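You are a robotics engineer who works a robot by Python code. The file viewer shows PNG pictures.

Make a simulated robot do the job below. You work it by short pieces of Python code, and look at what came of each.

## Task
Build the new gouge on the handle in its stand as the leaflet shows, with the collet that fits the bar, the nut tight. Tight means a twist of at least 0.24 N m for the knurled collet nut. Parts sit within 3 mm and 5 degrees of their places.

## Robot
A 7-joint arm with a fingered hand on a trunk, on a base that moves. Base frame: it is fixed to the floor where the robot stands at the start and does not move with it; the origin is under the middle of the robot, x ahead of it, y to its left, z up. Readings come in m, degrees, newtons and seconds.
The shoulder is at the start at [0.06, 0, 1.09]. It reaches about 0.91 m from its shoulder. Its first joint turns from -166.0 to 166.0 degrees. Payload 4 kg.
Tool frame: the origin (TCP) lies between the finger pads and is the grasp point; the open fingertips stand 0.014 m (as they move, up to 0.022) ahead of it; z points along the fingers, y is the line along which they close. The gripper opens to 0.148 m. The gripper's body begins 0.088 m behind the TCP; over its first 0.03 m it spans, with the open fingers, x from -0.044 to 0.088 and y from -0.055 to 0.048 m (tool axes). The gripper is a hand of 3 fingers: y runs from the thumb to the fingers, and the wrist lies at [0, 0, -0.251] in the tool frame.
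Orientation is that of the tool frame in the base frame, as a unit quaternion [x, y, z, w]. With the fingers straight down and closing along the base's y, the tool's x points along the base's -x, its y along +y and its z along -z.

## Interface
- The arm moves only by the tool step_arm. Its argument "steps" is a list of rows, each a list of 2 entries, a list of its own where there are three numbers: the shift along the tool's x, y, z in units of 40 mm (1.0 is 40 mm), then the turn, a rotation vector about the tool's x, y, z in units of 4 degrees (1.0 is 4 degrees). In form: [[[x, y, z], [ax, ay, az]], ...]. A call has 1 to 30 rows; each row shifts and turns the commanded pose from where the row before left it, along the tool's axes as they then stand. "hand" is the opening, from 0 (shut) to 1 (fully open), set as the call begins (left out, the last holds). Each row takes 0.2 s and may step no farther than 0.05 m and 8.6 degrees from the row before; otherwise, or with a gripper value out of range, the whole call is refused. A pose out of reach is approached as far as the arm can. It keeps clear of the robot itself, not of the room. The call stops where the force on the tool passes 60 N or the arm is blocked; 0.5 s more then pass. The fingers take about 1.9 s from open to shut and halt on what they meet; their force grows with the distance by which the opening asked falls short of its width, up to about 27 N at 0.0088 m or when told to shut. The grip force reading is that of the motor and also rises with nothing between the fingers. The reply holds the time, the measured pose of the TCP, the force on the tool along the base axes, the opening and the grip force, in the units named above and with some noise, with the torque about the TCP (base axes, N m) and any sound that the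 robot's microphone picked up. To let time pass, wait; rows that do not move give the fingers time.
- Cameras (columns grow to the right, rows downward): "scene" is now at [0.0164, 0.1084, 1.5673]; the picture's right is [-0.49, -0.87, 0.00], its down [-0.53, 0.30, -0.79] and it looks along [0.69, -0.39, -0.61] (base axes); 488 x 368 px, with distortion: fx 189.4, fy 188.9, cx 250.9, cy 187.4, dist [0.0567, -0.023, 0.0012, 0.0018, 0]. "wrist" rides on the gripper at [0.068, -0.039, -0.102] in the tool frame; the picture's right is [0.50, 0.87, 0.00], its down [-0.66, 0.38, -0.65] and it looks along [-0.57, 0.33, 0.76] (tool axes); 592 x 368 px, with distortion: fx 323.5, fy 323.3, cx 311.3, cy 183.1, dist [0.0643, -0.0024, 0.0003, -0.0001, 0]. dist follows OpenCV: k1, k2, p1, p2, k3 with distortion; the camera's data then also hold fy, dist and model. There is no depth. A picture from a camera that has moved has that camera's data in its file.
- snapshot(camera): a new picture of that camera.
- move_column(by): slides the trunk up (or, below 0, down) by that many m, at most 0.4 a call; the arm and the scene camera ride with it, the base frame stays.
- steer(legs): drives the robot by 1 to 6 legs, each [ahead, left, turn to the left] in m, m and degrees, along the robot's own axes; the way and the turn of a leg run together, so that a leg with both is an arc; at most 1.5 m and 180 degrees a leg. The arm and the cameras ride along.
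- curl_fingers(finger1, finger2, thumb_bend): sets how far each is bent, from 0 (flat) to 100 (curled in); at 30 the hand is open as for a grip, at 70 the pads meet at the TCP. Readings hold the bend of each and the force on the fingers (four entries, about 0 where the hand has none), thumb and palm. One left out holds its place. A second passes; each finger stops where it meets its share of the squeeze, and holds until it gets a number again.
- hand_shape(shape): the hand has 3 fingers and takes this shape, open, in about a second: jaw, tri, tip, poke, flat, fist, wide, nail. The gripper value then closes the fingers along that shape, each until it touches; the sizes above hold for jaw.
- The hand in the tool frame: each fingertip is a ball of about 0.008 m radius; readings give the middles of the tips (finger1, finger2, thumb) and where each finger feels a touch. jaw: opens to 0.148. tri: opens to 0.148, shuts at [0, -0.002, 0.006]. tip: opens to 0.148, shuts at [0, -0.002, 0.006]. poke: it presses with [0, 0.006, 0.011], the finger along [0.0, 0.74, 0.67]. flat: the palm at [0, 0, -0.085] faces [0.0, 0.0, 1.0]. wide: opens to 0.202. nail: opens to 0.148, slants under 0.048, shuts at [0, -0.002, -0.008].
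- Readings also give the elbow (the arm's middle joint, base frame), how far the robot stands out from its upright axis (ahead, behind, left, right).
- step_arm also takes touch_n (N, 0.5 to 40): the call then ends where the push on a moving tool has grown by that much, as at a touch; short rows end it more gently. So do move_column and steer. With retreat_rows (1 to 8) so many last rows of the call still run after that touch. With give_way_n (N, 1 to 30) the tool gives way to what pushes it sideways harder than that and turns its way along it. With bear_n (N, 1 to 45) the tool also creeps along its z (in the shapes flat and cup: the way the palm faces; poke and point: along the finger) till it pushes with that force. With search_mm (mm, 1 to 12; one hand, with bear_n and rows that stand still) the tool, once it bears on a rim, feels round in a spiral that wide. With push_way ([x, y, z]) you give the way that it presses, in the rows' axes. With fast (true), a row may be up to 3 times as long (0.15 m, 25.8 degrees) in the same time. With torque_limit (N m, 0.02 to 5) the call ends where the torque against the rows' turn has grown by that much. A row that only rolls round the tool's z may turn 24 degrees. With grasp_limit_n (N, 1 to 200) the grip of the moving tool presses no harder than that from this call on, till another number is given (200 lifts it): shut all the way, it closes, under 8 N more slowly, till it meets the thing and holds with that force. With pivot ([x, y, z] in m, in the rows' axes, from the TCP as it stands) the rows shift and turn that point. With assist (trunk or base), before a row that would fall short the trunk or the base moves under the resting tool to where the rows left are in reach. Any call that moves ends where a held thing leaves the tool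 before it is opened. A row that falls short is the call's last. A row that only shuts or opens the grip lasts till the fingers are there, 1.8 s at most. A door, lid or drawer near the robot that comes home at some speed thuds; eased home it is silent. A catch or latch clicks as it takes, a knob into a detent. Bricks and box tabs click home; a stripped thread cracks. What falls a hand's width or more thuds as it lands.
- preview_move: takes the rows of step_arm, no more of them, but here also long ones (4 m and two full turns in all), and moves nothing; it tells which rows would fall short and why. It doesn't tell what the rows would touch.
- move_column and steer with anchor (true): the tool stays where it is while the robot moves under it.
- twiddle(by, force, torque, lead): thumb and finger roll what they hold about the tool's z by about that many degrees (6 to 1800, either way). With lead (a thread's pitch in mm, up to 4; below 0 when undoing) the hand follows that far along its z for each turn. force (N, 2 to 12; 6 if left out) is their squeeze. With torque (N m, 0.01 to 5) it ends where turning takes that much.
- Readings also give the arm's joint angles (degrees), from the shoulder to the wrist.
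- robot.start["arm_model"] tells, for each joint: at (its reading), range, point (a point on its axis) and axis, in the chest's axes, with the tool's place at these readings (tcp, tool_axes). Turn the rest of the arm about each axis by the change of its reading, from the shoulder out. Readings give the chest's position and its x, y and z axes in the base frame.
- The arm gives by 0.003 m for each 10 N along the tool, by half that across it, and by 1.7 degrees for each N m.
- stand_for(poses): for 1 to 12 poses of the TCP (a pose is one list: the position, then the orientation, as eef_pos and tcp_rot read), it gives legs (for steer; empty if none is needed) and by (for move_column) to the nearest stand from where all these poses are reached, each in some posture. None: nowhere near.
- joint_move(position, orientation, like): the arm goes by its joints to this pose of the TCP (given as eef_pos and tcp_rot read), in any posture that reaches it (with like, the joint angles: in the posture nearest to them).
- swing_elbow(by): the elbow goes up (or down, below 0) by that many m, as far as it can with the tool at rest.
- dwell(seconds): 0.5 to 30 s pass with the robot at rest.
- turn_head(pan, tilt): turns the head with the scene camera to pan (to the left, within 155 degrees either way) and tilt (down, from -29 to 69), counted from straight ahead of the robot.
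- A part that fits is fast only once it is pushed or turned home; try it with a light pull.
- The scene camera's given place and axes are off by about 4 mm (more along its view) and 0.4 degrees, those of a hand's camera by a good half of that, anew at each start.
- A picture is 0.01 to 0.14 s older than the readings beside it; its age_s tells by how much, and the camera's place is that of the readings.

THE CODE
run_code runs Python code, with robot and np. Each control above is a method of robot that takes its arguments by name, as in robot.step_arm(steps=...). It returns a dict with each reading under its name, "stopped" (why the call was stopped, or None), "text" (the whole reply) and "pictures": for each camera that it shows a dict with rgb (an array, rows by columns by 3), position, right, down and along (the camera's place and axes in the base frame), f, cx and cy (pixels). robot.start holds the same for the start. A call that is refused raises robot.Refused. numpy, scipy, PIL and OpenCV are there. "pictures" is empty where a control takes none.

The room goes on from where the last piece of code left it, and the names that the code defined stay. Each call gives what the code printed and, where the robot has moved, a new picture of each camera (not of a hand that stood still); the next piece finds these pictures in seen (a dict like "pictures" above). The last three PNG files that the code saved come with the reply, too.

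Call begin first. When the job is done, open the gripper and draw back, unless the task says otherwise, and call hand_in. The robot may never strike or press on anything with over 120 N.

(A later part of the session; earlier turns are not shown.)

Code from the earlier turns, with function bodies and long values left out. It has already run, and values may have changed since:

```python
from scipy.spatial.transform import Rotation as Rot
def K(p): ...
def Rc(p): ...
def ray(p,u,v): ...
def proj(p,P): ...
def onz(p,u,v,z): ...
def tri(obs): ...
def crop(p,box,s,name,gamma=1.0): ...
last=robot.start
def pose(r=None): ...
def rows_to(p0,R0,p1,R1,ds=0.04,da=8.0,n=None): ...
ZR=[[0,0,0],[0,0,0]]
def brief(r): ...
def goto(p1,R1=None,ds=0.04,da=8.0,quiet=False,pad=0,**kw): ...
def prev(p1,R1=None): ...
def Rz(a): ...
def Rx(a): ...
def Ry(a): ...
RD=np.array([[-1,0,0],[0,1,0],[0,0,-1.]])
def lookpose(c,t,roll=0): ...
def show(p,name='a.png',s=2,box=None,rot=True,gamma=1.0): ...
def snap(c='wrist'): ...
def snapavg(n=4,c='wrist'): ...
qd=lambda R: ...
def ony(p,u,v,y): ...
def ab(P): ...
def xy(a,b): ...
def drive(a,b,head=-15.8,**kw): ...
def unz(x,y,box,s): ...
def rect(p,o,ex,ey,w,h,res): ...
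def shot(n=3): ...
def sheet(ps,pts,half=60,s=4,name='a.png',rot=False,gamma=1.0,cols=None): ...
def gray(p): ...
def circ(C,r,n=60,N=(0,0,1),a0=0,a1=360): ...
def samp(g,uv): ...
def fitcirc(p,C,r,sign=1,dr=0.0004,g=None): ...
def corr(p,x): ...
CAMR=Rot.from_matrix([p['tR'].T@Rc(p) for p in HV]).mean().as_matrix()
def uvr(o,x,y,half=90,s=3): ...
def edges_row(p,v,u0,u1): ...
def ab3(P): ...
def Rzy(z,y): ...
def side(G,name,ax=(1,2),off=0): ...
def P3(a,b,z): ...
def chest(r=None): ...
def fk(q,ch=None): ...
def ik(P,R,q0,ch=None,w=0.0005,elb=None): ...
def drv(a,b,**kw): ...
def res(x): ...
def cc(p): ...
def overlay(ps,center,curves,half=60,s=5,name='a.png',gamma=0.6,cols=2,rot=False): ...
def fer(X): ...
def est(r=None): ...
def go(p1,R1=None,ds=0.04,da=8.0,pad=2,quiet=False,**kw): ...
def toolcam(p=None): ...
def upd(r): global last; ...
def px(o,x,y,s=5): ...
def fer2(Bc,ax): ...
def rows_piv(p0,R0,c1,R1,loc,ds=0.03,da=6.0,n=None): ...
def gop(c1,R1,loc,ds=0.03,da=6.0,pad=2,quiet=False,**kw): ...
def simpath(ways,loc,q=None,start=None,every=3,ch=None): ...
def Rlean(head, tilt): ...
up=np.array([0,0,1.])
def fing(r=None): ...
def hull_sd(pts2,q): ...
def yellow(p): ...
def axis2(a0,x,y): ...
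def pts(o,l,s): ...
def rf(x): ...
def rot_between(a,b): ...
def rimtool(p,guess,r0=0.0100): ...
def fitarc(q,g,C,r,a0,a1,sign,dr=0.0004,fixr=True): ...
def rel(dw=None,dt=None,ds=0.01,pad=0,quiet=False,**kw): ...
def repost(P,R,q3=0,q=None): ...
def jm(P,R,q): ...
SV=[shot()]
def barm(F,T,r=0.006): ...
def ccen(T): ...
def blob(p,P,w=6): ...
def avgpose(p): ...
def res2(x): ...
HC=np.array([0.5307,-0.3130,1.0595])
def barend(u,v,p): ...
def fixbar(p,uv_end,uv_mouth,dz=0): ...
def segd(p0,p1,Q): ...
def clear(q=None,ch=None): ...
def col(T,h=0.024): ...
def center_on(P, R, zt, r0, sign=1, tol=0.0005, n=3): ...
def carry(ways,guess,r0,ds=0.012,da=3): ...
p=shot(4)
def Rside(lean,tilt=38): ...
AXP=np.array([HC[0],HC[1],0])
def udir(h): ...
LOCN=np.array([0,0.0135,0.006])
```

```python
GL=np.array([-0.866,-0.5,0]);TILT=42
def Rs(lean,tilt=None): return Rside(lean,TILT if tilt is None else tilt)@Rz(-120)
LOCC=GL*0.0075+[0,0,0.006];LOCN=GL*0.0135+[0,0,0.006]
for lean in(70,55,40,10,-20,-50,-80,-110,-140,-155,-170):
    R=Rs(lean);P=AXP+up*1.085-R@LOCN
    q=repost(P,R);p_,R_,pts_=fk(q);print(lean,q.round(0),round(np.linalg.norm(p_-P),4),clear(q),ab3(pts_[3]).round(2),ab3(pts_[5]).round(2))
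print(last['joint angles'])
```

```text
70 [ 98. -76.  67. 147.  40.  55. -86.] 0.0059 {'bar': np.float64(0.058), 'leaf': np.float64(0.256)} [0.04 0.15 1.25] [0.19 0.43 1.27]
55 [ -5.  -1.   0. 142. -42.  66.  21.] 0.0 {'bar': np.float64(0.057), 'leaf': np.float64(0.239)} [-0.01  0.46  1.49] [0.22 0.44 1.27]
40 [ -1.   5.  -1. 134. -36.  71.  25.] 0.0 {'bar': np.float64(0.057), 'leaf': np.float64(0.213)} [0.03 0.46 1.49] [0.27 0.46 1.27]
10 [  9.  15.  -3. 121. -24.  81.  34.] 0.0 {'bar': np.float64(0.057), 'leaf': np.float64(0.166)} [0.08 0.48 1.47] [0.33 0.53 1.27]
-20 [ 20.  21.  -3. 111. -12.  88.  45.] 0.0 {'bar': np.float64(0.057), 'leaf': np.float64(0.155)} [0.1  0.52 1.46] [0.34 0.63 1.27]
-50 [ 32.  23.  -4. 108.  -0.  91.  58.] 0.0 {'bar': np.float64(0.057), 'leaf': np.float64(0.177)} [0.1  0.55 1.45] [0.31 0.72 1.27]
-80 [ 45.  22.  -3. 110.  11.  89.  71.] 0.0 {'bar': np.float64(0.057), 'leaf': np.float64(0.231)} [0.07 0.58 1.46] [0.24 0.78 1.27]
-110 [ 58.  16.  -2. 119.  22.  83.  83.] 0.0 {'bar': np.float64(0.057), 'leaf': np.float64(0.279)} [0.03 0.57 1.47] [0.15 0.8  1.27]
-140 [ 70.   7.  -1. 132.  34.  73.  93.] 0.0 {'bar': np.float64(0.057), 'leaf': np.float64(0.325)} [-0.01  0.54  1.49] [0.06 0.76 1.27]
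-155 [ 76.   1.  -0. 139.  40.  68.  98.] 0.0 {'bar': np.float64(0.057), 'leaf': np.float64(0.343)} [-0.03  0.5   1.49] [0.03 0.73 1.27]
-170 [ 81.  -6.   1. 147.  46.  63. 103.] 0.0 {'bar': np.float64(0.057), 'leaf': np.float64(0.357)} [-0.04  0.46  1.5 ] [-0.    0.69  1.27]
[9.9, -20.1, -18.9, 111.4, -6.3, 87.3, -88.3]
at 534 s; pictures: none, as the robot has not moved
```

```python
LEAN=-50
r=gop(AXP+udir(LEAN)*0.10+up*1.26,Rs(LEAN,0),LOCC,quiet=True,pad=0);print(r['joint angles'])
r=gop(AXP+udir(LEAN)*0.08+up*1.20,Rs(LEAN),LOCC,quiet=True,pad=0);print(r['joint angles'],clear())
r=upd(robot.curl_fingers(finger1=30,finger2=56,thumb_bend=56));fing()
r=gop(AXP+udir(LEAN)*0.045+up*1.095,Rs(LEAN),LOCC,ds=0.02,pad=3);print(r['joint angles'],clear())
p=shot(4);SV.append(p)
def asm(A,zc=1.089): return [circ(A+up*1.078,0.012),circ(A+up*1.0635,0.0152),circ(A+up*zc,0.009),circ(A+up*1.038,0.0152),circ(A+up*1.12,0.006)]
overlay([cc(p)],AXP+up*1.08,asm(AXP),half=70,s=7,gamma=0.7)
```

```text
[25.1, 0.2, -10.7, 92.3, -0.1, 87.7, 58.4]
[32.5, 26.6, -3.9, 78.5, 0.2, 115.2, 57.1] {'bar': np.float64(0.114), 'leaf': np.float64(0.219)}
bend [48.0, 56.0, 56.0] f [0.1, 0.0, 0.0, 0.0] ff 0.1 tips [[0.0413, 0.0243, 0.0073], [-0.03, 0.0168, 0.0068], [0.0008, -0.034, 0.0064]] touch None F [0.3, 0.1, 0.5]
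t 544.8 pos [ 0.5653 -0.3531  1.0934] z [-0.431  0.513 -0.742] y [-0.423 -0.841 -0.336] F [0.2, 1.0, 0.7] T [0.02, 0.03, 0.04] open 0.0725 ff 0.1 [0.1, 0.0, 0.1, 0.0, 0.1, 0.0] stop None
[31.6, 27.8, -4.6, 97.5, 0.5, 96.7, 57.2] {'bar': np.float64(0.095), 'leaf': np.float64(0.166)}
at 545 s; pictures: scene, wrist, a.png
```

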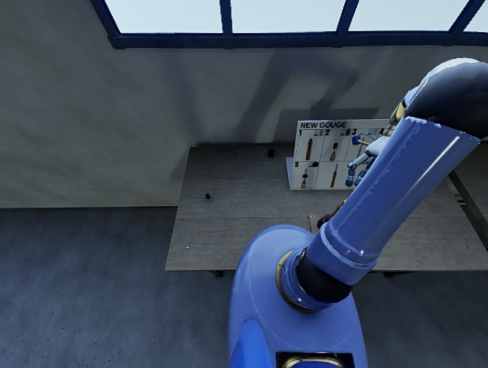

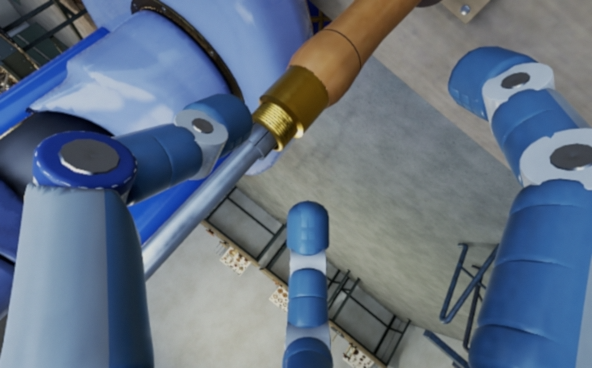

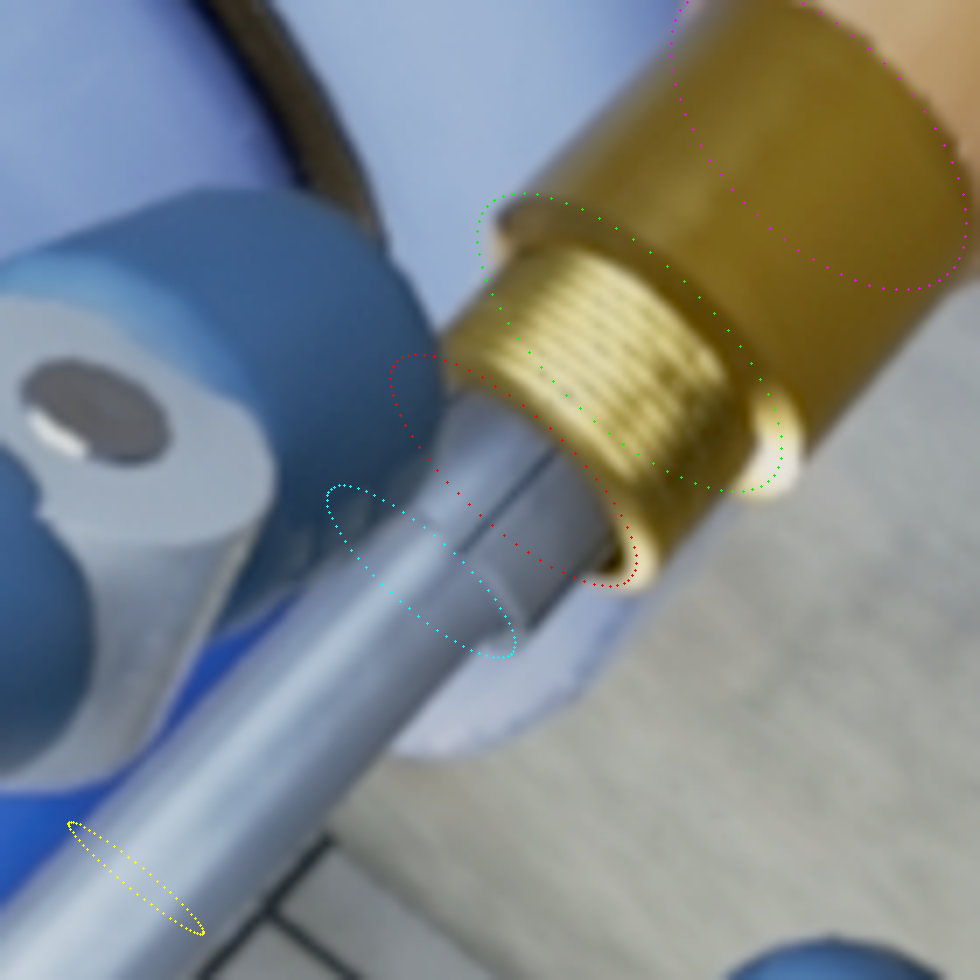

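```python
r=upd(robot.curl_fingers(finger1=30));r=upd(robot.curl_fingers(finger1=30))
AXP=np.array([0.5307,-0.3130,0])
r=gop(AXP+up*1.104,Rs(LEAN),LOCC,ds=0.006,pad=3,touch_n=3)
p=shot(3);SV.append(p)
for b in(62,65,66,66.7):
    r=upd(robot.curl_fingers(finger2=b,thumb_bend=b));fing()
p2=shot(3)
overlay([cc(p),cc(p2)],AXP+up*1.09,asm(AXP,1.088),half=80,s=4,gamma=0.7)
```

```text
t 549.1 pos [ 0.5369 -0.3186  1.1039] z [-0.431  0.515 -0.741] y [-0.429 -0.839 -0.334] F [0.9, -0.4, -0.1] T [0.0, -0.01, -0.01] open 0.0745 ff 0.1 [0.0, 0.0, 0.0, 0.1, 0.0, 0.1] stop None
bend [37.0, 60.0, 62.0] f [0.0, 0.0, 0.0, 0.0] ff 0.0 tips [[0.0592, 0.0334, 0.0072], [-0.0223, 0.013, 0.0073], [0.0002, -0.0238, 0.0062]] touch None F [0.3, 0.8, 0.8]
bend [37.0, 64.0, 65.0] f [0.0, 0.1, 0.0, 0.0] ff 0.1 tips [[0.0592, 0.0334, 0.0072], [-0.016, 0.0092, 0.0061], [-0.0001, -0.0174, 0.0053]] touch None F [0.2, -0.5, 0.5]
bend [37.0, 66.0, 66.0] f [0.0, 0.1, 0.1, 0.0] ff 0.1 tips [[0.0592, 0.0334, 0.0072], [-0.0138, 0.0088, 0.006], [-0.0002, -0.0153, 0.006]] touch None F [-0.4, 1.5, 0.3]
bend [37.0, 66.0, 66.0] f [0.0, 0.0, 0.2, 0.1] ff 0.5 tips [[0.0592, 0.0334, 0.0072], [-0.0138, 0.0088, 0.006], [-0.0002, -0.0153, 0.006]] touch None F [-1.4, -0.4, 0.5]
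at 553 s; pictures: scene, wrist, a.png
```

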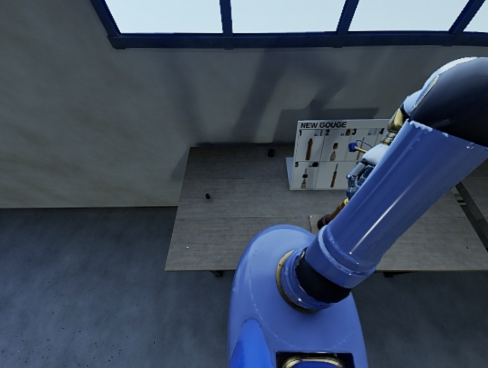

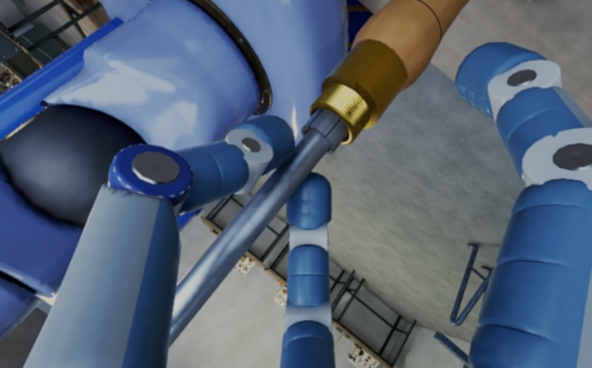

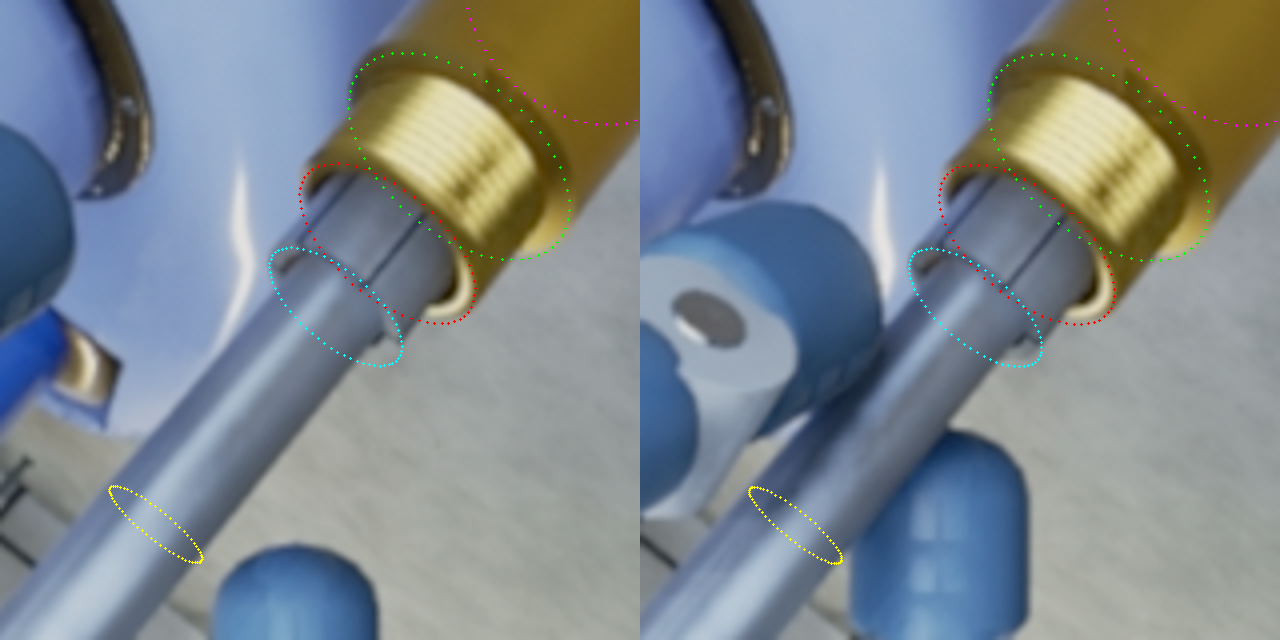

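```python
r=upd(robot.curl_fingers(finger2=67.2));fing()
r=rel(dw=[0,0,-0.006],ds=0.002,pad=2,quiet=True)
for i in range(14):
    r=rel(dw=[0,0,-0.001],ds=0.001,pad=3,quiet=True);tp,tR=est()
    print(round((tp+tR@LOCC)[2],4),r['mean force'],[r['finger forces'][i] for i in(0,1,4)],r.get('touch'))
    if r['mean force'][2]>6.5 or r['stopped']:break
p2=shot(3);overlay([cc(p2)],AXP+up*1.09,asm(AXP,1.088),half=70,s=6,gamma=0.7)
```

```text
bend [37.0, 67.0, 65.0] f [0.0, 0.9, 0.8, 0.0] ff 0.8 tips [[0.0592, 0.0334, 0.0072], [-0.0113, 0.0065, 0.0058], [0.0002, -0.0157, 0.0058]] touch [None, [-0.0079, 0.0015, 0.0047], [-0.0022, -0.0089, 0.0051]] F [1.0, 0.6, 0.7]
1.0968 [-0.51, 0.15, 1.3] [0.1, 1.2, 1.1] [None, [-0.0087, 0.0014, 0.0066], [-0.0019, -0.0082, 0.0049]]
1.0956 [-0.16, -0.04, 1.34] [0.0, 1.2, 1.1] [None, [-0.0082, 0.0012, 0.0056], [-0.0019, -0.0085, 0.0054]]
1.0958 [-0.38, 0.36, 1.51] [0.0, 1.3, 1.1] [None, [-0.008, 0.0011, 0.0062], [-0.0026, -0.0086, 0.0043]]
1.0943 [0.36, 0.03, 1.78] [0.0, 1.3, 1.5] [None, [-0.0085, 0.0021, 0.0059], [-0.0006, -0.0083, 0.0067]]
!! stopped in row 4: the held thing left the tool; the commanded pose is now the measured one ['stopped in row 4: the held thing left the tool; the commanded pose is now the measured one']
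1.0934 [-0.38, 0.3, 1.53] [0.0, 0.8, 0.5] [None, [-0.0076, 0.004, 0.0089], [0.0003, -0.0105, 0.0082]]
at 561 s; pictures: scene, wrist, a.png
```

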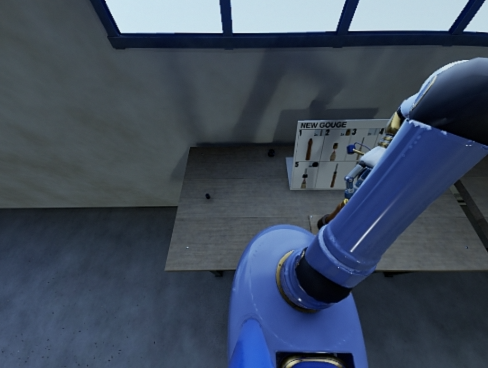

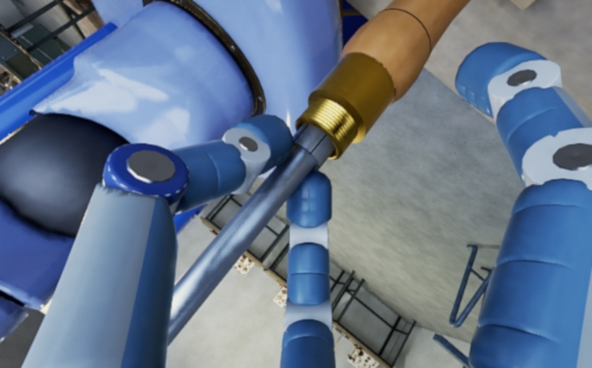

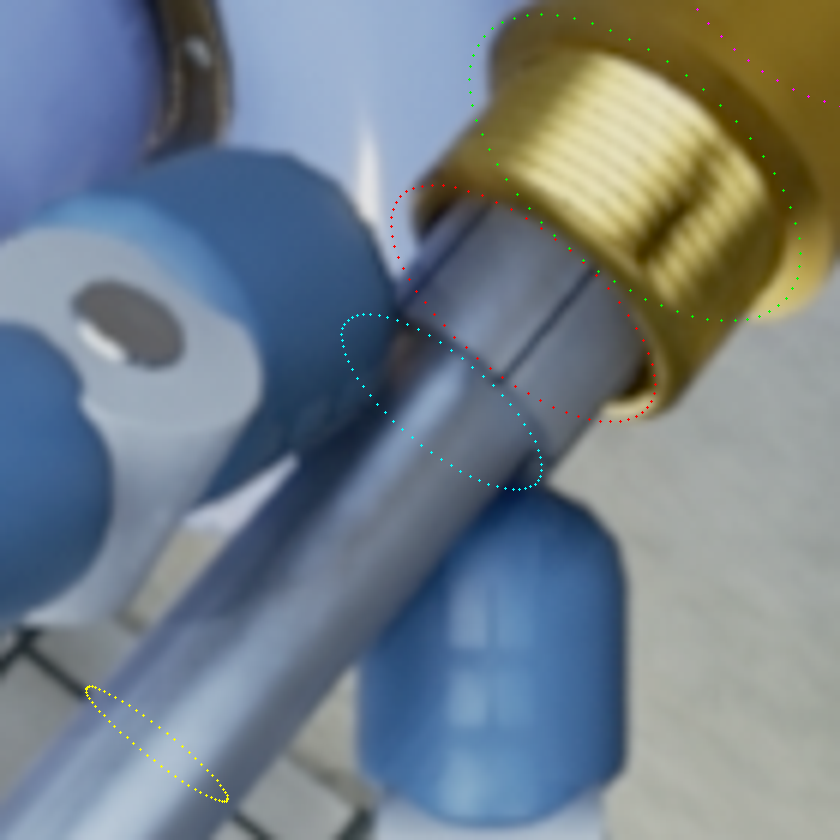

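```python
for i in range(10):
    r=rel(dw=[0,0,-0.001],ds=0.001,pad=3,quiet=True);tp,tR=est()
    print(round((tp+tR@LOCC)[2],4),r['mean force'],[r['finger forces'][i] for i in(0,1,4)],r.get('touch'),r['bend'])
    if r['mean force'][2]>7.5 or r['stopped']:break
p2=shot(3);overlay([cc(p2)],AXP+up*1.09,asm(AXP,1.088),half=70,s=6,gamma=0.7)
```

```text
!! stopped in row 3: the held thing left the tool; the commanded pose is now the measured one ['stopped in row 3: the held thing left the tool; the commanded pose is now the measured one']
1.0938 [1.35, 0.1, 1.99] [0.1, 1.3, 0.9] [None, [-0.0058, 0.0043, 0.0082], [-0.0013, -0.009, 0.0063]] [37.0, 68.0, 65.0]
at 562 s; pictures: scene, wrist, a.png
```

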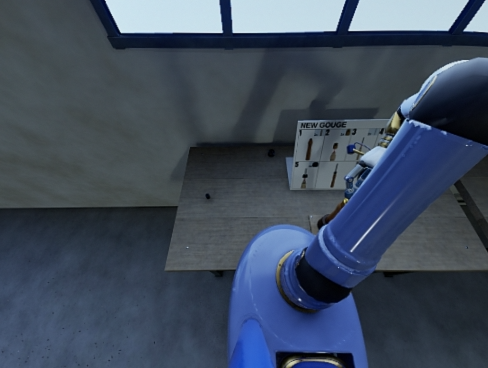

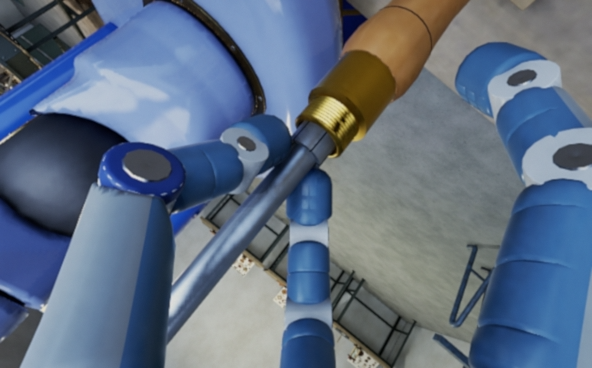

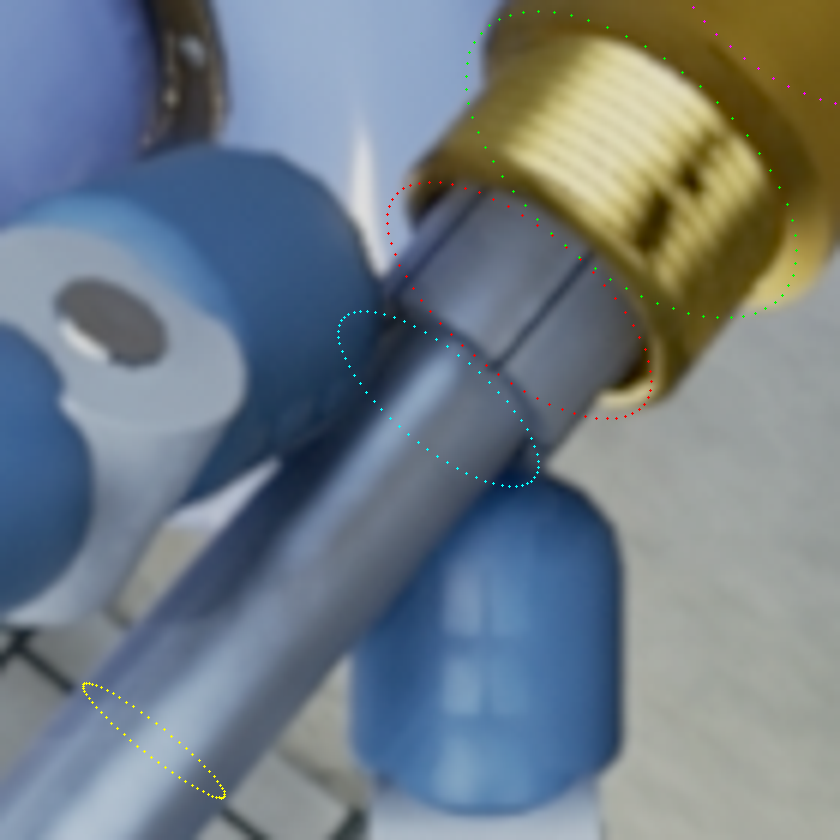

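```python
for i in range(8):
    r=rel(dw=[0,0,-0.002],ds=0.001,pad=3,quiet=True);tp,tR=est()
    print(round((tp+tR@LOCC)[2],4),r.get('mean force'),[r['finger forces'][i] for i in(0,1,4)],r.get('touch'),r['bend'])
    if (r.get('mean force') or r['ft_force'])[2]>6.5:break
p2=shot(3);overlay([cc(p2)],AXP+up*1.09,asm(AXP,1.088),half=70,s=6,gamma=0.7)
```

```text
1.0939 [0.16, 0.16, 0.71] [0.0, 0.9, 0.8] [None, [-0.0063, 0.0037, 0.0084], [-0.0001, -0.0099, 0.0085]] [37.0, 67.0, 66.0]
1.0924 [-0.37, 0.33, 2.7] [0.0, 1.9, 1.3] [None, [-0.0058, 0.0049, 0.0059], [0.0021, -0.0114, 0.008]] [37.0, 68.0, 66.0]
1.0896 [-0.14, 0.72, 2.32] [0.0, 1.6, 1.6] [None, [-0.0048, 0.0031, 0.0043], [0.0011, -0.0111, 0.0064]] [37.0, 68.0, 66.0]
1.0879 [-0.57, 0.3, 0.59] [0.0, 0.9, 0.8] [None, [-0.0045, 0.0028, 0.0037], [-0.0008, -0.0111, 0.0033]] [37.0, 68.0, 66.0]
!! stopped in row 5: the held thing left the tool; the commanded pose is now the measured one ['stopped in row 5: the held thing left the tool; the commanded pose is now the measured one']
1.0859 [-0.61, 0.8, 0.34] [0.0, 0.0, 0.1] None [37.0, 67.0, 66.0]
1.0857 [-0.03, 0.28, -0.09] [0.1, 0.1, 0.1] None [37.0, 67.0, 66.0]
1.0844 [-0.3, 0.25, 0.46] [0.0, 0.7, 0.0] [None, [-0.0055, 0.007, 0.0074], None] [37.0, 67.0, 66.0]
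1.0832 [-0.29, 0.52, 1.99] [0.1, 1.2, 0.9] [None, [-0.0051, 0.0067, 0.0054], [0.0026, -0.0086, 0.0069]] [37.0, 67.0, 66.0]
at 572 s; pictures: scene, wrist, a.png
```

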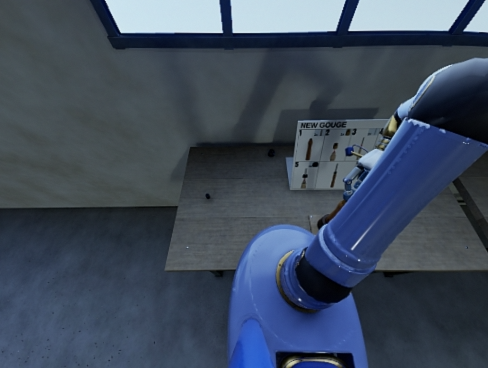

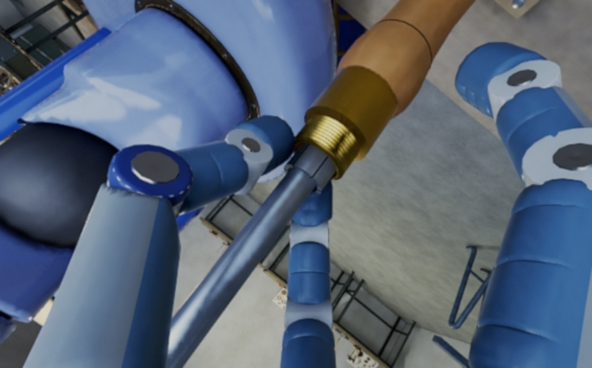

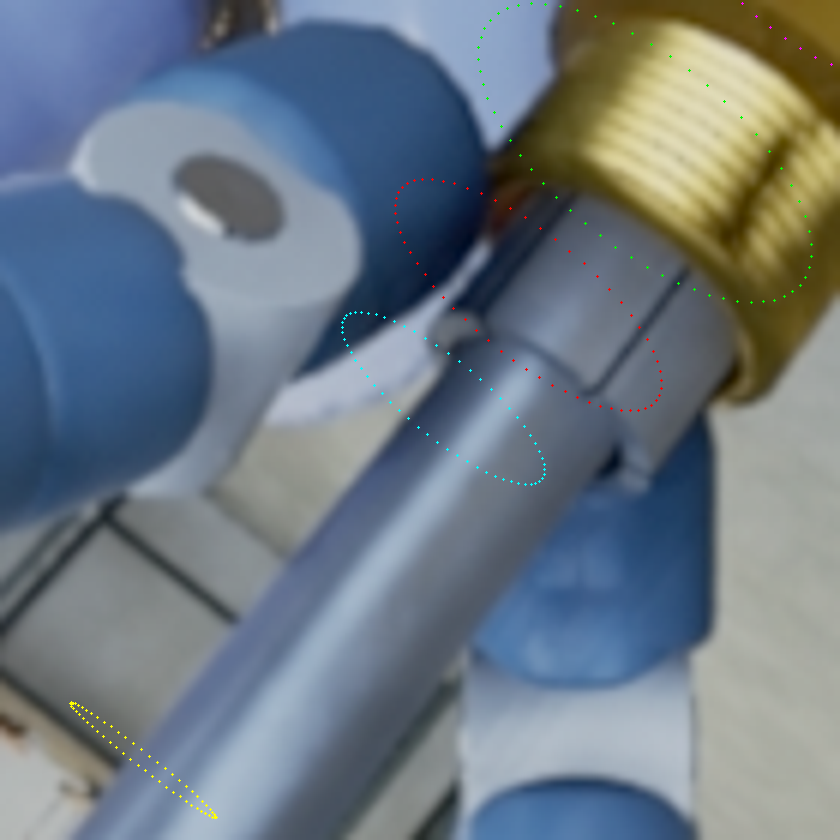

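```python
r=upd(robot.curl_fingers(finger2=57,thumb_bend=57));fing()
r=upd(robot.curl_fingers(finger2=57,thumb_bend=57));fing()
r=rel(dw=udir(LEAN)*0.01+up*0.015,ds=0.003,pad=3)
p2=shot(3)
r=rel(dw=udir(LEAN)*0.06+up*0.0,ds=0.01,pad=3)
p3=shot(3)
overlay([cc(p2),cc(p3)],AXP+up*1.07,asm(AXP,1.088),half=100,s=3,gamma=0.7)
```

```text
bend [37.0, 64.0, 61.0] f [0.0, 0.0, 0.0, 0.0] ff 0.2 tips [[0.0592, 0.0334, 0.0072], [-0.0168, 0.0096, 0.0049], [-0.0001, -0.0223, 0.0054]] touch None F [-0.4, 0.6, -1.2]
bend [37.0, 58.0, 56.0] f [0.0, 0.1, 0.1, 0.1] ff 0.0 tips [[0.0592, 0.0334, 0.0072], [-0.027, 0.0146, 0.0053], [0.0004, -0.0332, 0.0057]] touch None F [-0.3, -0.1, -0.5]
t 577.1 pos [ 0.5456 -0.3281  1.0959] z [-0.431  0.515 -0.741] y [-0.429 -0.84  -0.334] F [0.1, -0.1, 0.3] T [-0.02, 0.02, 0.02] open 0.0746 ff 0.1 [0.1, 0.0, 0.1, 0.0, 0.0, 0.0] stop None
t 579.0 pos [ 0.5833 -0.3722  1.096 ] z [-0.431  0.515 -0.741] y [-0.429 -0.84  -0.334] F [-0.4, -0.4, 0.1] T [-0.03, -0.01, 0.0] open 0.0746 ff 0.1 [0.1, 0.0, 0.0, 0.1, 0.0, 0.0] stop None
at 579 s; pictures: scene, wrist, a.png
```

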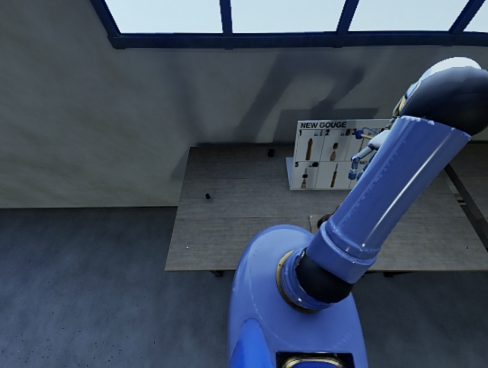

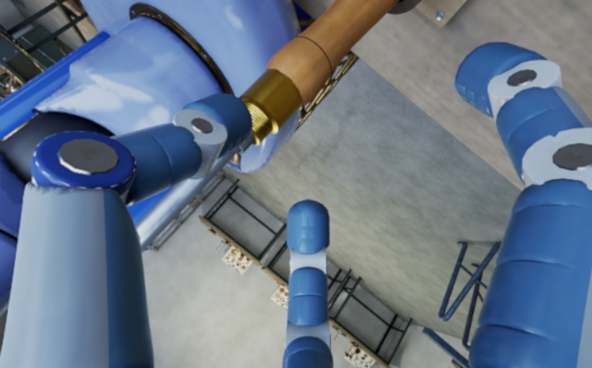

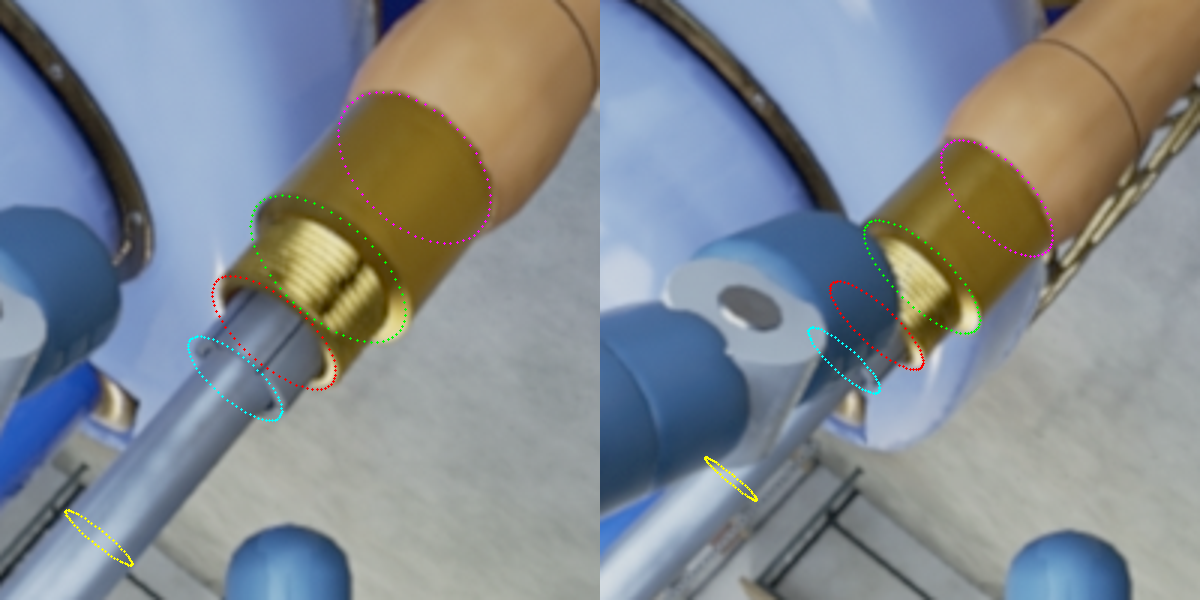

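```python
r=gop(AXP+udir(LEAN)*0.10+up*1.10,Rs(LEAN,15),LOCC,quiet=True,hand=0.5)
p,R=lookpose(AXP+udir(-60)*0.135+up*1.06,AXP+udir(-60)*-0.03+up*0.93)
print(ab3(p),R[:,2],[ (np.linalg.norm((p+R@np.array(t))[:2]-AXP[:2]).round(3),ab3(p+R@np.array(t)).round(3)) for t in last['fingertips']])
simpath([(p+up*0.05+udir(-60)*0.03,R),(p,R)],[0,0,0]);print(clear())
```

```text
[0.1906 0.6406 0.9756] [-0.0946  0.1649 -0.9818] [(np.float64(0.071), array([0.179, 0.683, 0.966])), (np.float64(0.007), array([0.158, 0.609, 0.978])), (np.float64(0.072), array([0.233, 0.627, 0.966]))]
[ 24.  14. -16. 121.   6.  56. 120.] maxstep 5.5 elbow [0.06 0.52 1.47] wrist [0.25 0.69 1.27]
[ 24.  17. -15. 130.   7.  45. 119.] maxstep 5.5 elbow [0.07 0.53 1.47] wrist [0.22 0.67 1.22]
{'bar': np.float64(0.098), 'leaf': np.float64(0.194)}
at 581 s; pictures: scene, wrist
```

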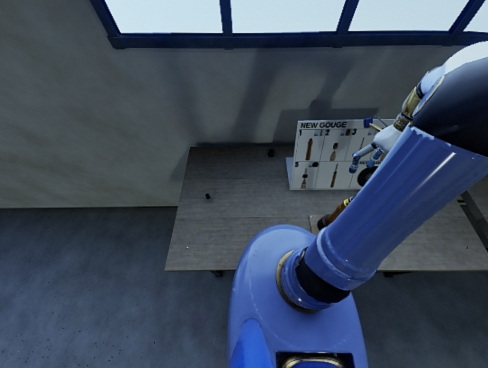

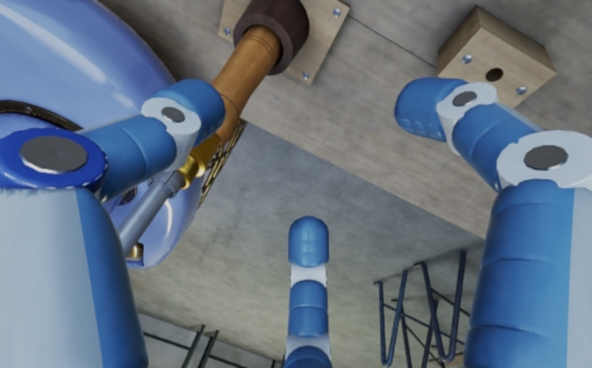

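```python
Pv=AXP+udir(-55)*0.13+up*0.965
Rv=Rz(-55+180-30)@RD   # camera looks toward the axis
Rv=Rot.from_rotvec(np.cross(udir(-55),up)*np.radians(-15)).as_matrix()@Rv
print(Rv[:,2],Rv@CAMR[:,2])
q=simpath([(Pv+up*0.12,Rv),(Pv,Rv)],[0,0,0]);print(clear(q))
```

```text
[-0.1485  0.212  -0.9659] [-0.4748  0.6774 -0.5619]
[ 24.  21. -16. 100.   6.  75. 116.] maxstep 5.7 elbow [0.09 0.54 1.46] wrist [0.31 0.74 1.33]
[ 26.  32. -15. 107.   9.  57. 114.] maxstep 4.6 elbow [0.14 0.56 1.42] wrist [0.31 0.74 1.21]
{'bar': np.float64(0.067), 'leaf': np.float64(0.119)}
at 581 s; pictures: none, as the robot has not moved
```

```python
r=go(Pv+up*0.12,Rv,quiet=True)
r=go(Pv,Rv,ds=0.02,pad=3);print(clear())
p=shot(6);u,v=proj(cc(p),AXP+up*0.88);print(u,v)
show(p,'a.png',s=6,box=(int(u)-85,int(v)-75,int(u)+85,int(v)+75),gamma=0.5)
```

```text
t 584.8 pos [ 0.6055 -0.4179  0.9666] z [-0.153  0.215 -0.965] y [-0.985 -0.106  0.133] F [0.2, -0.4, -0.2] T [-0.02, 0.01, 0.02] open 0.0736 ff 0.1 [0.0, 0.1, 0.0, 0.1, 0.1, 0.0] stop None
{'bar': np.float64(0.067), 'leaf': np.float64(0.12)}
309.7593130185824 176.69613515556554
at 585 s; pictures: scene, wrist, a.png
```

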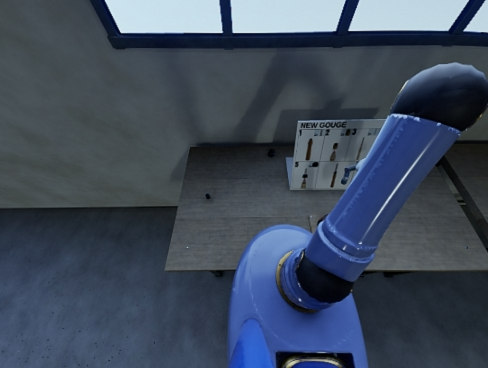

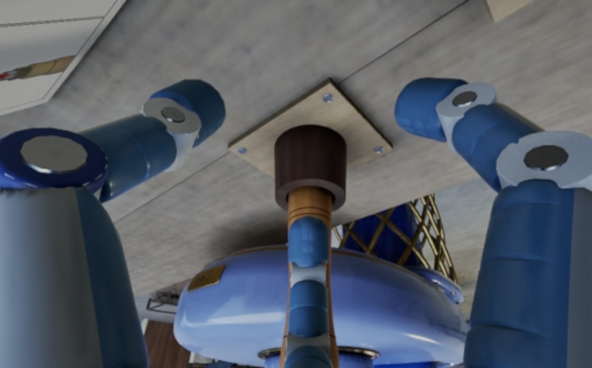

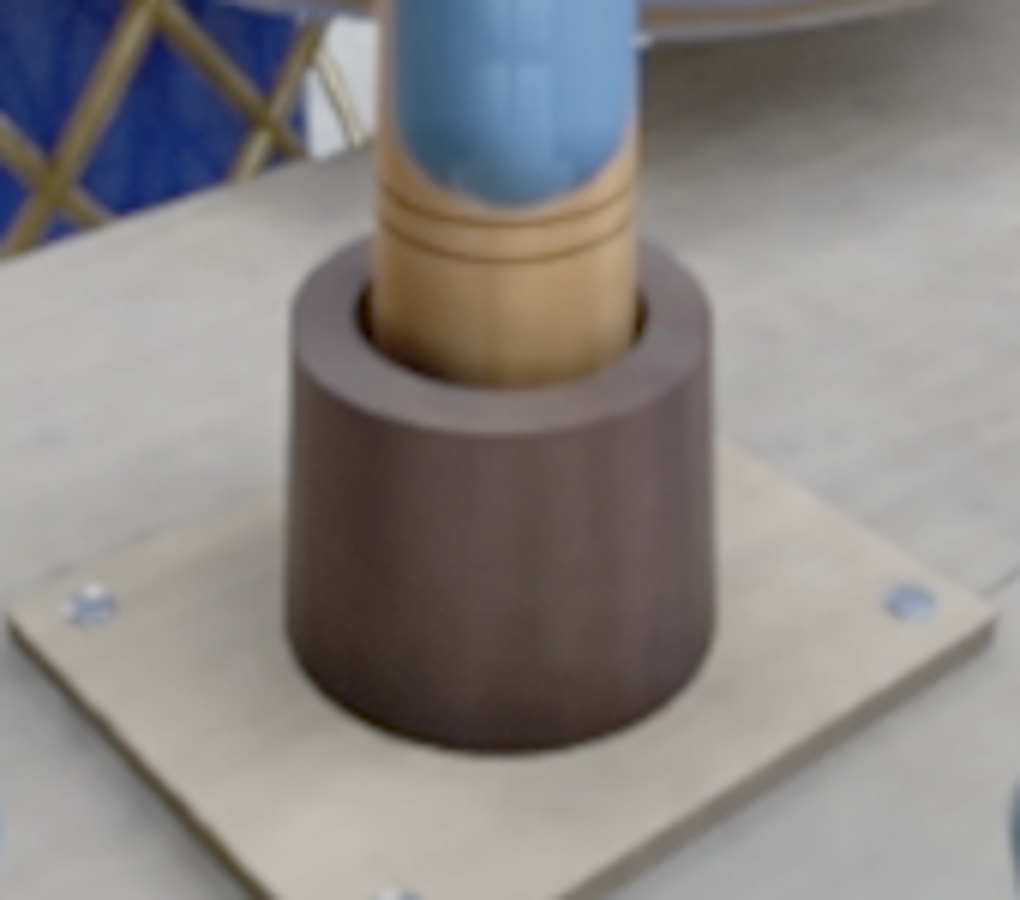

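```python
r=go(Pv+up*0.12,Rv,quiet=True)
r=gop(AXP+udir(LEAN)*0.08+up*1.10,Rs(LEAN),LOCC,quiet=True,hand=0.6);print(r['joint angles'])
for i in range(2): r=upd(robot.curl_fingers(finger2=58,thumb_bend=58))
fing()
r=gop(AXP+udir(LEAN)*0.02+up*1.090,Rs(LEAN),LOCC,ds=0.01,pad=3)
r=gop(AXP+up*1.0875,Rs(LEAN),LOCC,ds=0.005,pad=3)
p=shot(3);tp,tR=est();print(tp+tR@LOCC)
overlay([cc(avgpose(p))],AXP+up*1.08,asm(AXP,1.0875),half=70,s=6,gamma=0.7)
```

```text
[33.9, 33.2, -2.0, 87.3, -0.1, 101.7, 57.8]
bend [46.0, 57.0, 57.0] f [0.1, 0.0, 0.0, 0.0] ff 0.2 tips [[0.0453, 0.0267, 0.0062], [-0.0278, 0.0156, 0.006], [-0.0006, -0.0318, 0.0063]] touch None F [-0.7, -0.4, 1.1]
t 593.2 pos [ 0.5504 -0.3358  1.089 ] z [-0.431  0.51  -0.744] y [-0.425 -0.842 -0.331] F [0.9, 0.3, -0.3] T [-0.04, 0.02, -0.03] open 0.0587 ff 0.0 [0.0, 0.0, 0.0, 0.1, 0.1, 0.0] stop None
t 594.9 pos [ 0.5372 -0.3196  1.0882] z [-0.431  0.51  -0.744] y [-0.425 -0.842 -0.331] F [0.6, 0.0, 0.6] T [0.01, -0.02, -0.02] open 0.0587 ff 0.1 [0.1, 0.0, 0.0, 0.0, 0.0, 0.1] stop None
[ 0.5319 -0.3135  1.0889]
at 595 s; pictures: scene, wrist, a.png
```

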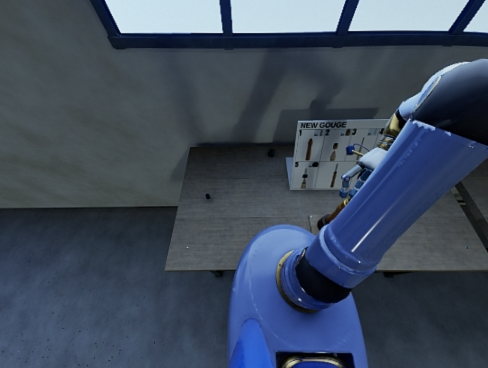

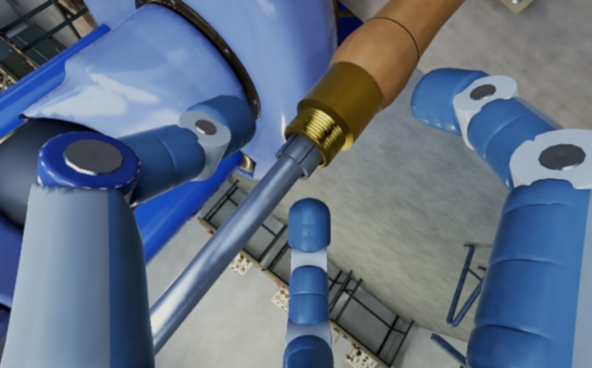

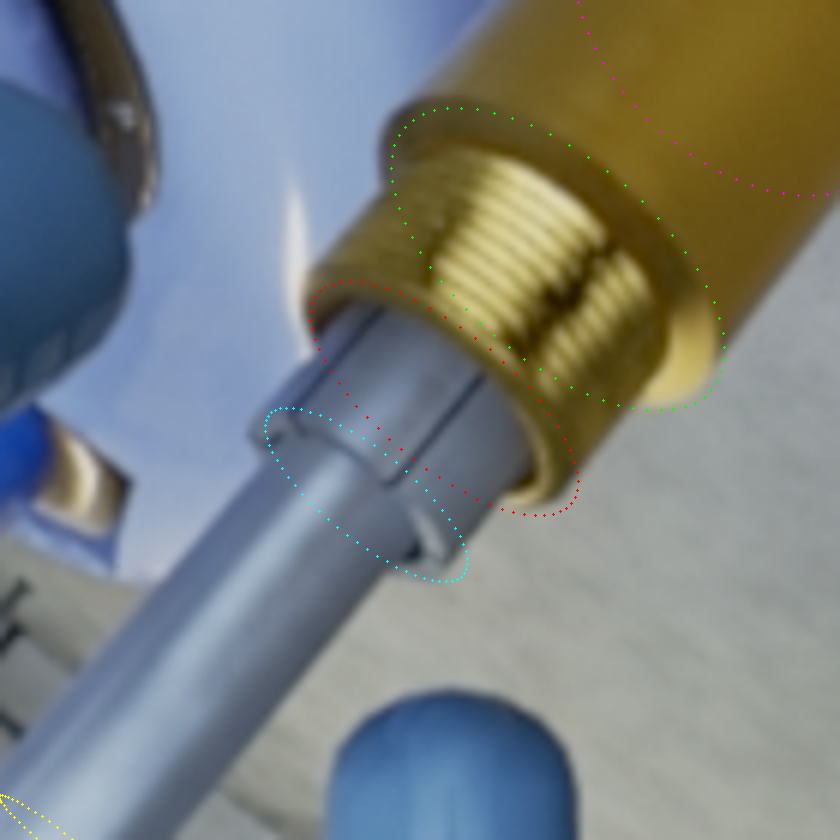

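```python
PL=np.array([-0.5,0.866,0])  # pinch line, thumb -> finger2
def pinch_info(r=None,rb=0.0058):
    r=r or last;t=r.get('touch');f=r['finger forces'];tp,tR=pose(r);o='f %.1f %.1f bend %s'%(f[1],f[4],r['bend'])
    if t and t[1] and t[2]:
        m=(np.array(t[1])+np.array(t[2]))/2;tm=(np.array(r['fingertips'][1])+np.array(r['fingertips'][2]))/2
        w=np.linalg.norm(np.array(t[1])-np.array(t[2]));d=tR@(m-tm);gw=tR@GL;gw[2]=0;gw/=np.linalg.norm(gw)
        o+=' width %.1f touch-mid %s  off_g %.1f off_z %.1f  z %.4f'%(w*1000,(m*1000).round(1),d@gw*1000,d[2]*1000,(tp+tR@m)[2])
    print(o,'F',r.get('mean force') or r['ft_force'],'T',r['wrist_torque'])
r=rel(dw=-udir(LEAN)*0.002-up*0.0035,ds=0.002,pad=4,quiet=True);tp,tR=est();print(tp+tR@LOCC)
for b in(63,64.5,65.5,66.3,67,67.7):
    r=upd(robot.curl_fingers(finger2=b,thumb_bend=b));pinch_info()
    if min(r['finger forces'][1],r['finger forces'][4])>5.5:break
p=shot(3);overlay([cc(avgpose(p))],AXP+up*1.08,asm(AXP,1.0875),half=70,s=6,gamma=0.7)
```

```text
[ 0.5307 -0.3117  1.0853]
f 0.0 0.1 bend [46.0, 62.0, 63.0] F [-0.04, 0.02, -0.04] T [0.02, 0.0, 0.02]
f 0.1 0.0 bend [46.0, 64.0, 64.0] F [0.28, -0.29, 0.1] T [0.0, 0.02, -0.02]
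f 1.3 1.4 bend [46.0, 65.0, 66.0] width 16.8 touch-mid [-6.8 -3.5  6. ]  off_g -0.7 off_z -0.4  z 1.0854 F [0.05, 0.23, 0.07] T [0.05, 0.0, -0.02]
f 2.9 3.3 bend [46.0, 64.0, 67.0] width 16.1 touch-mid [-7.4 -2.5  6.2]  off_g -1.1 off_z 0.1  z 1.0853 F [-0.31, 0.02, 0.73] T [0.05, -0.02, 0.0]
f 2.7 3.0 bend [46.0, 63.0, 67.0] width 15.5 touch-mid [-7.1 -0.5  5.5]  off_g -1.3 off_z -0.3  z 1.0850 F [-0.23, 0.13, 1.2] T [0.04, -0.01, 0.0]
f 2.1 2.4 bend [46.0, 64.0, 67.0] width 16.2 touch-mid [-6.4 -2.   5.4]  off_g -1.7 off_z 0.0  z 1.0851 F [0.23, 0.24, 0.8] T [-0.01, 0.03, 0.01]
at 602 s; pictures: scene, wrist, a.png
```

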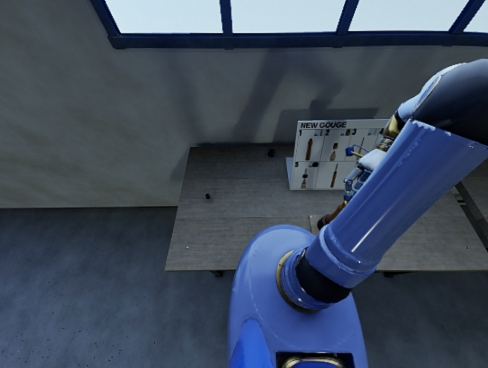

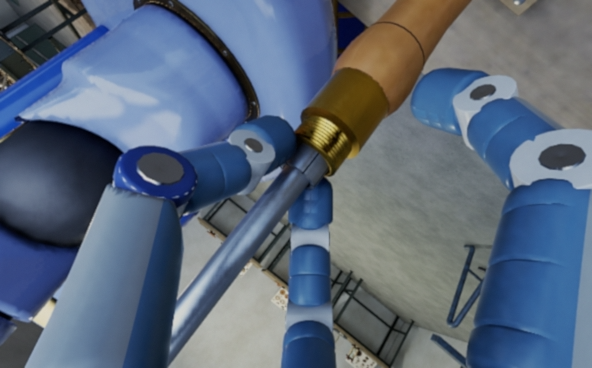

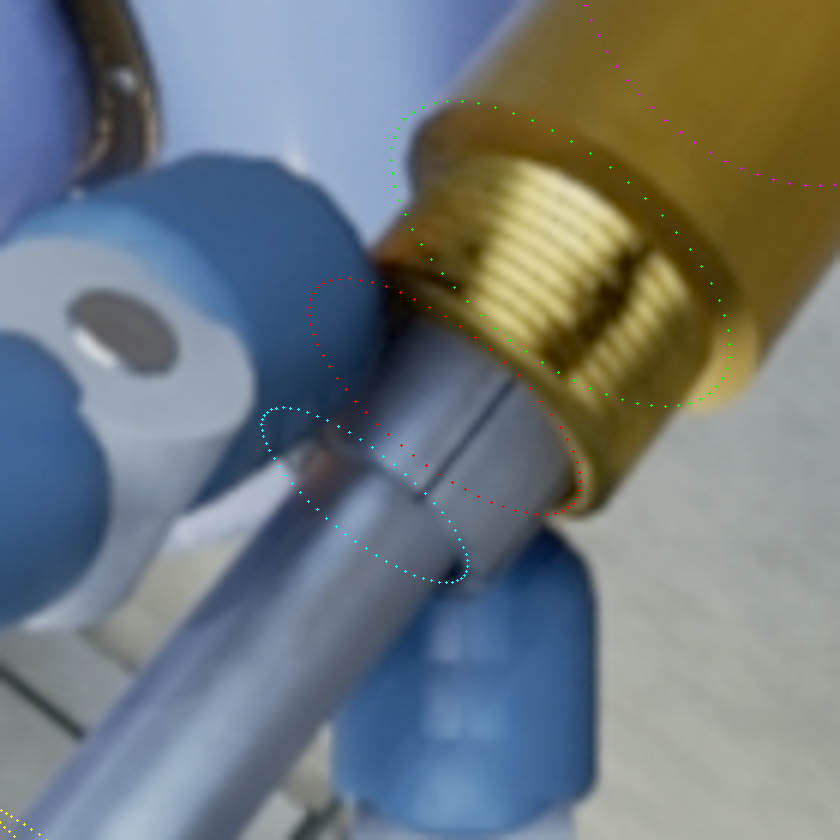

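```python
for i in range(2): r=upd(robot.curl_fingers(finger2=61,thumb_bend=61))
r=upd(robot.step_arm(steps=[ZR]*3,grasp_limit_n=16));fing()
def axis_by_sight(p,z=1.078):
    pass
p=shot(3);tp,tR=est();print(tp+tR@LOCC)
overlay([cc(avgpose(p))],AXP+up*1.08,asm(AXP,1.0875),half=70,s=6,gamma=0.7,name='b.png')
r=upd(robot.curl_fingers(finger2=65,thumb_bend=65));pinch_info()
r=upd(robot.curl_fingers(finger2=67.3,thumb_bend=66.8));pinch_info();fing()
r=upd(robot.dwell(seconds=0.5));pinch_info()
p=shot(3);overlay([cc(avgpose(p))],AXP+up*1.08,asm(AXP,1.0875),half=70,s=6,gamma=0.7)
```

```text
bend [46.0, 61.0, 61.0] f [0.1, 0.1, 0.1, 0.0] ff 0.0 tips [[0.0453, 0.0267, 0.0062], [-0.0213, 0.012, 0.0057], [0.0005, -0.0254, 0.0058]] touch None F [0.1, -0.3, 0.1]
[ 0.5307 -0.3117  1.0853]
f 1.8 1.8 bend [46.0, 65.0, 65.0] width 17.0 touch-mid [-5.4 -3.8  4.6]  off_g -1.7 off_z -0.7  z 1.0855 F [-0.21, -0.09, 0.07] T [-0.02, 0.01, 0.0]
f 6.3 6.5 bend [46.0, 65.0, 67.0] width 16.2 touch-mid [-5.9 -2.3  5.8]  off_g -1.2 off_z 0.1  z 1.0850 F [0.1, 0.4, 1.82] T [0.0, 0.04, 0.0]
bend [46.0, 65.0, 67.0] f [0.1, 6.3, 6.5, 0.0] ff 6.2 tips [[0.0453, 0.0267, 0.0062], [-0.0138, 0.0096, 0.0074], [0.0, -0.014, 0.0059]] touch [None, [-0.0101, 0.0046, 0.0069], [-0.0018, -0.0091, 0.0046]] F [-0.8, 0.5, 2.1]
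f 6.3 6.5 bend [46.0, 65.0, 66.0] width 15.9 touch-mid [-6.  -1.8  5.7]  off_g -1.4 off_z 0.0  z 1.0849 F [-0.5, 0.19, 2.55] T [-0.01, 0.07, 0.02]
at 608 s; pictures: scene, wrist, b.png, a.png
```

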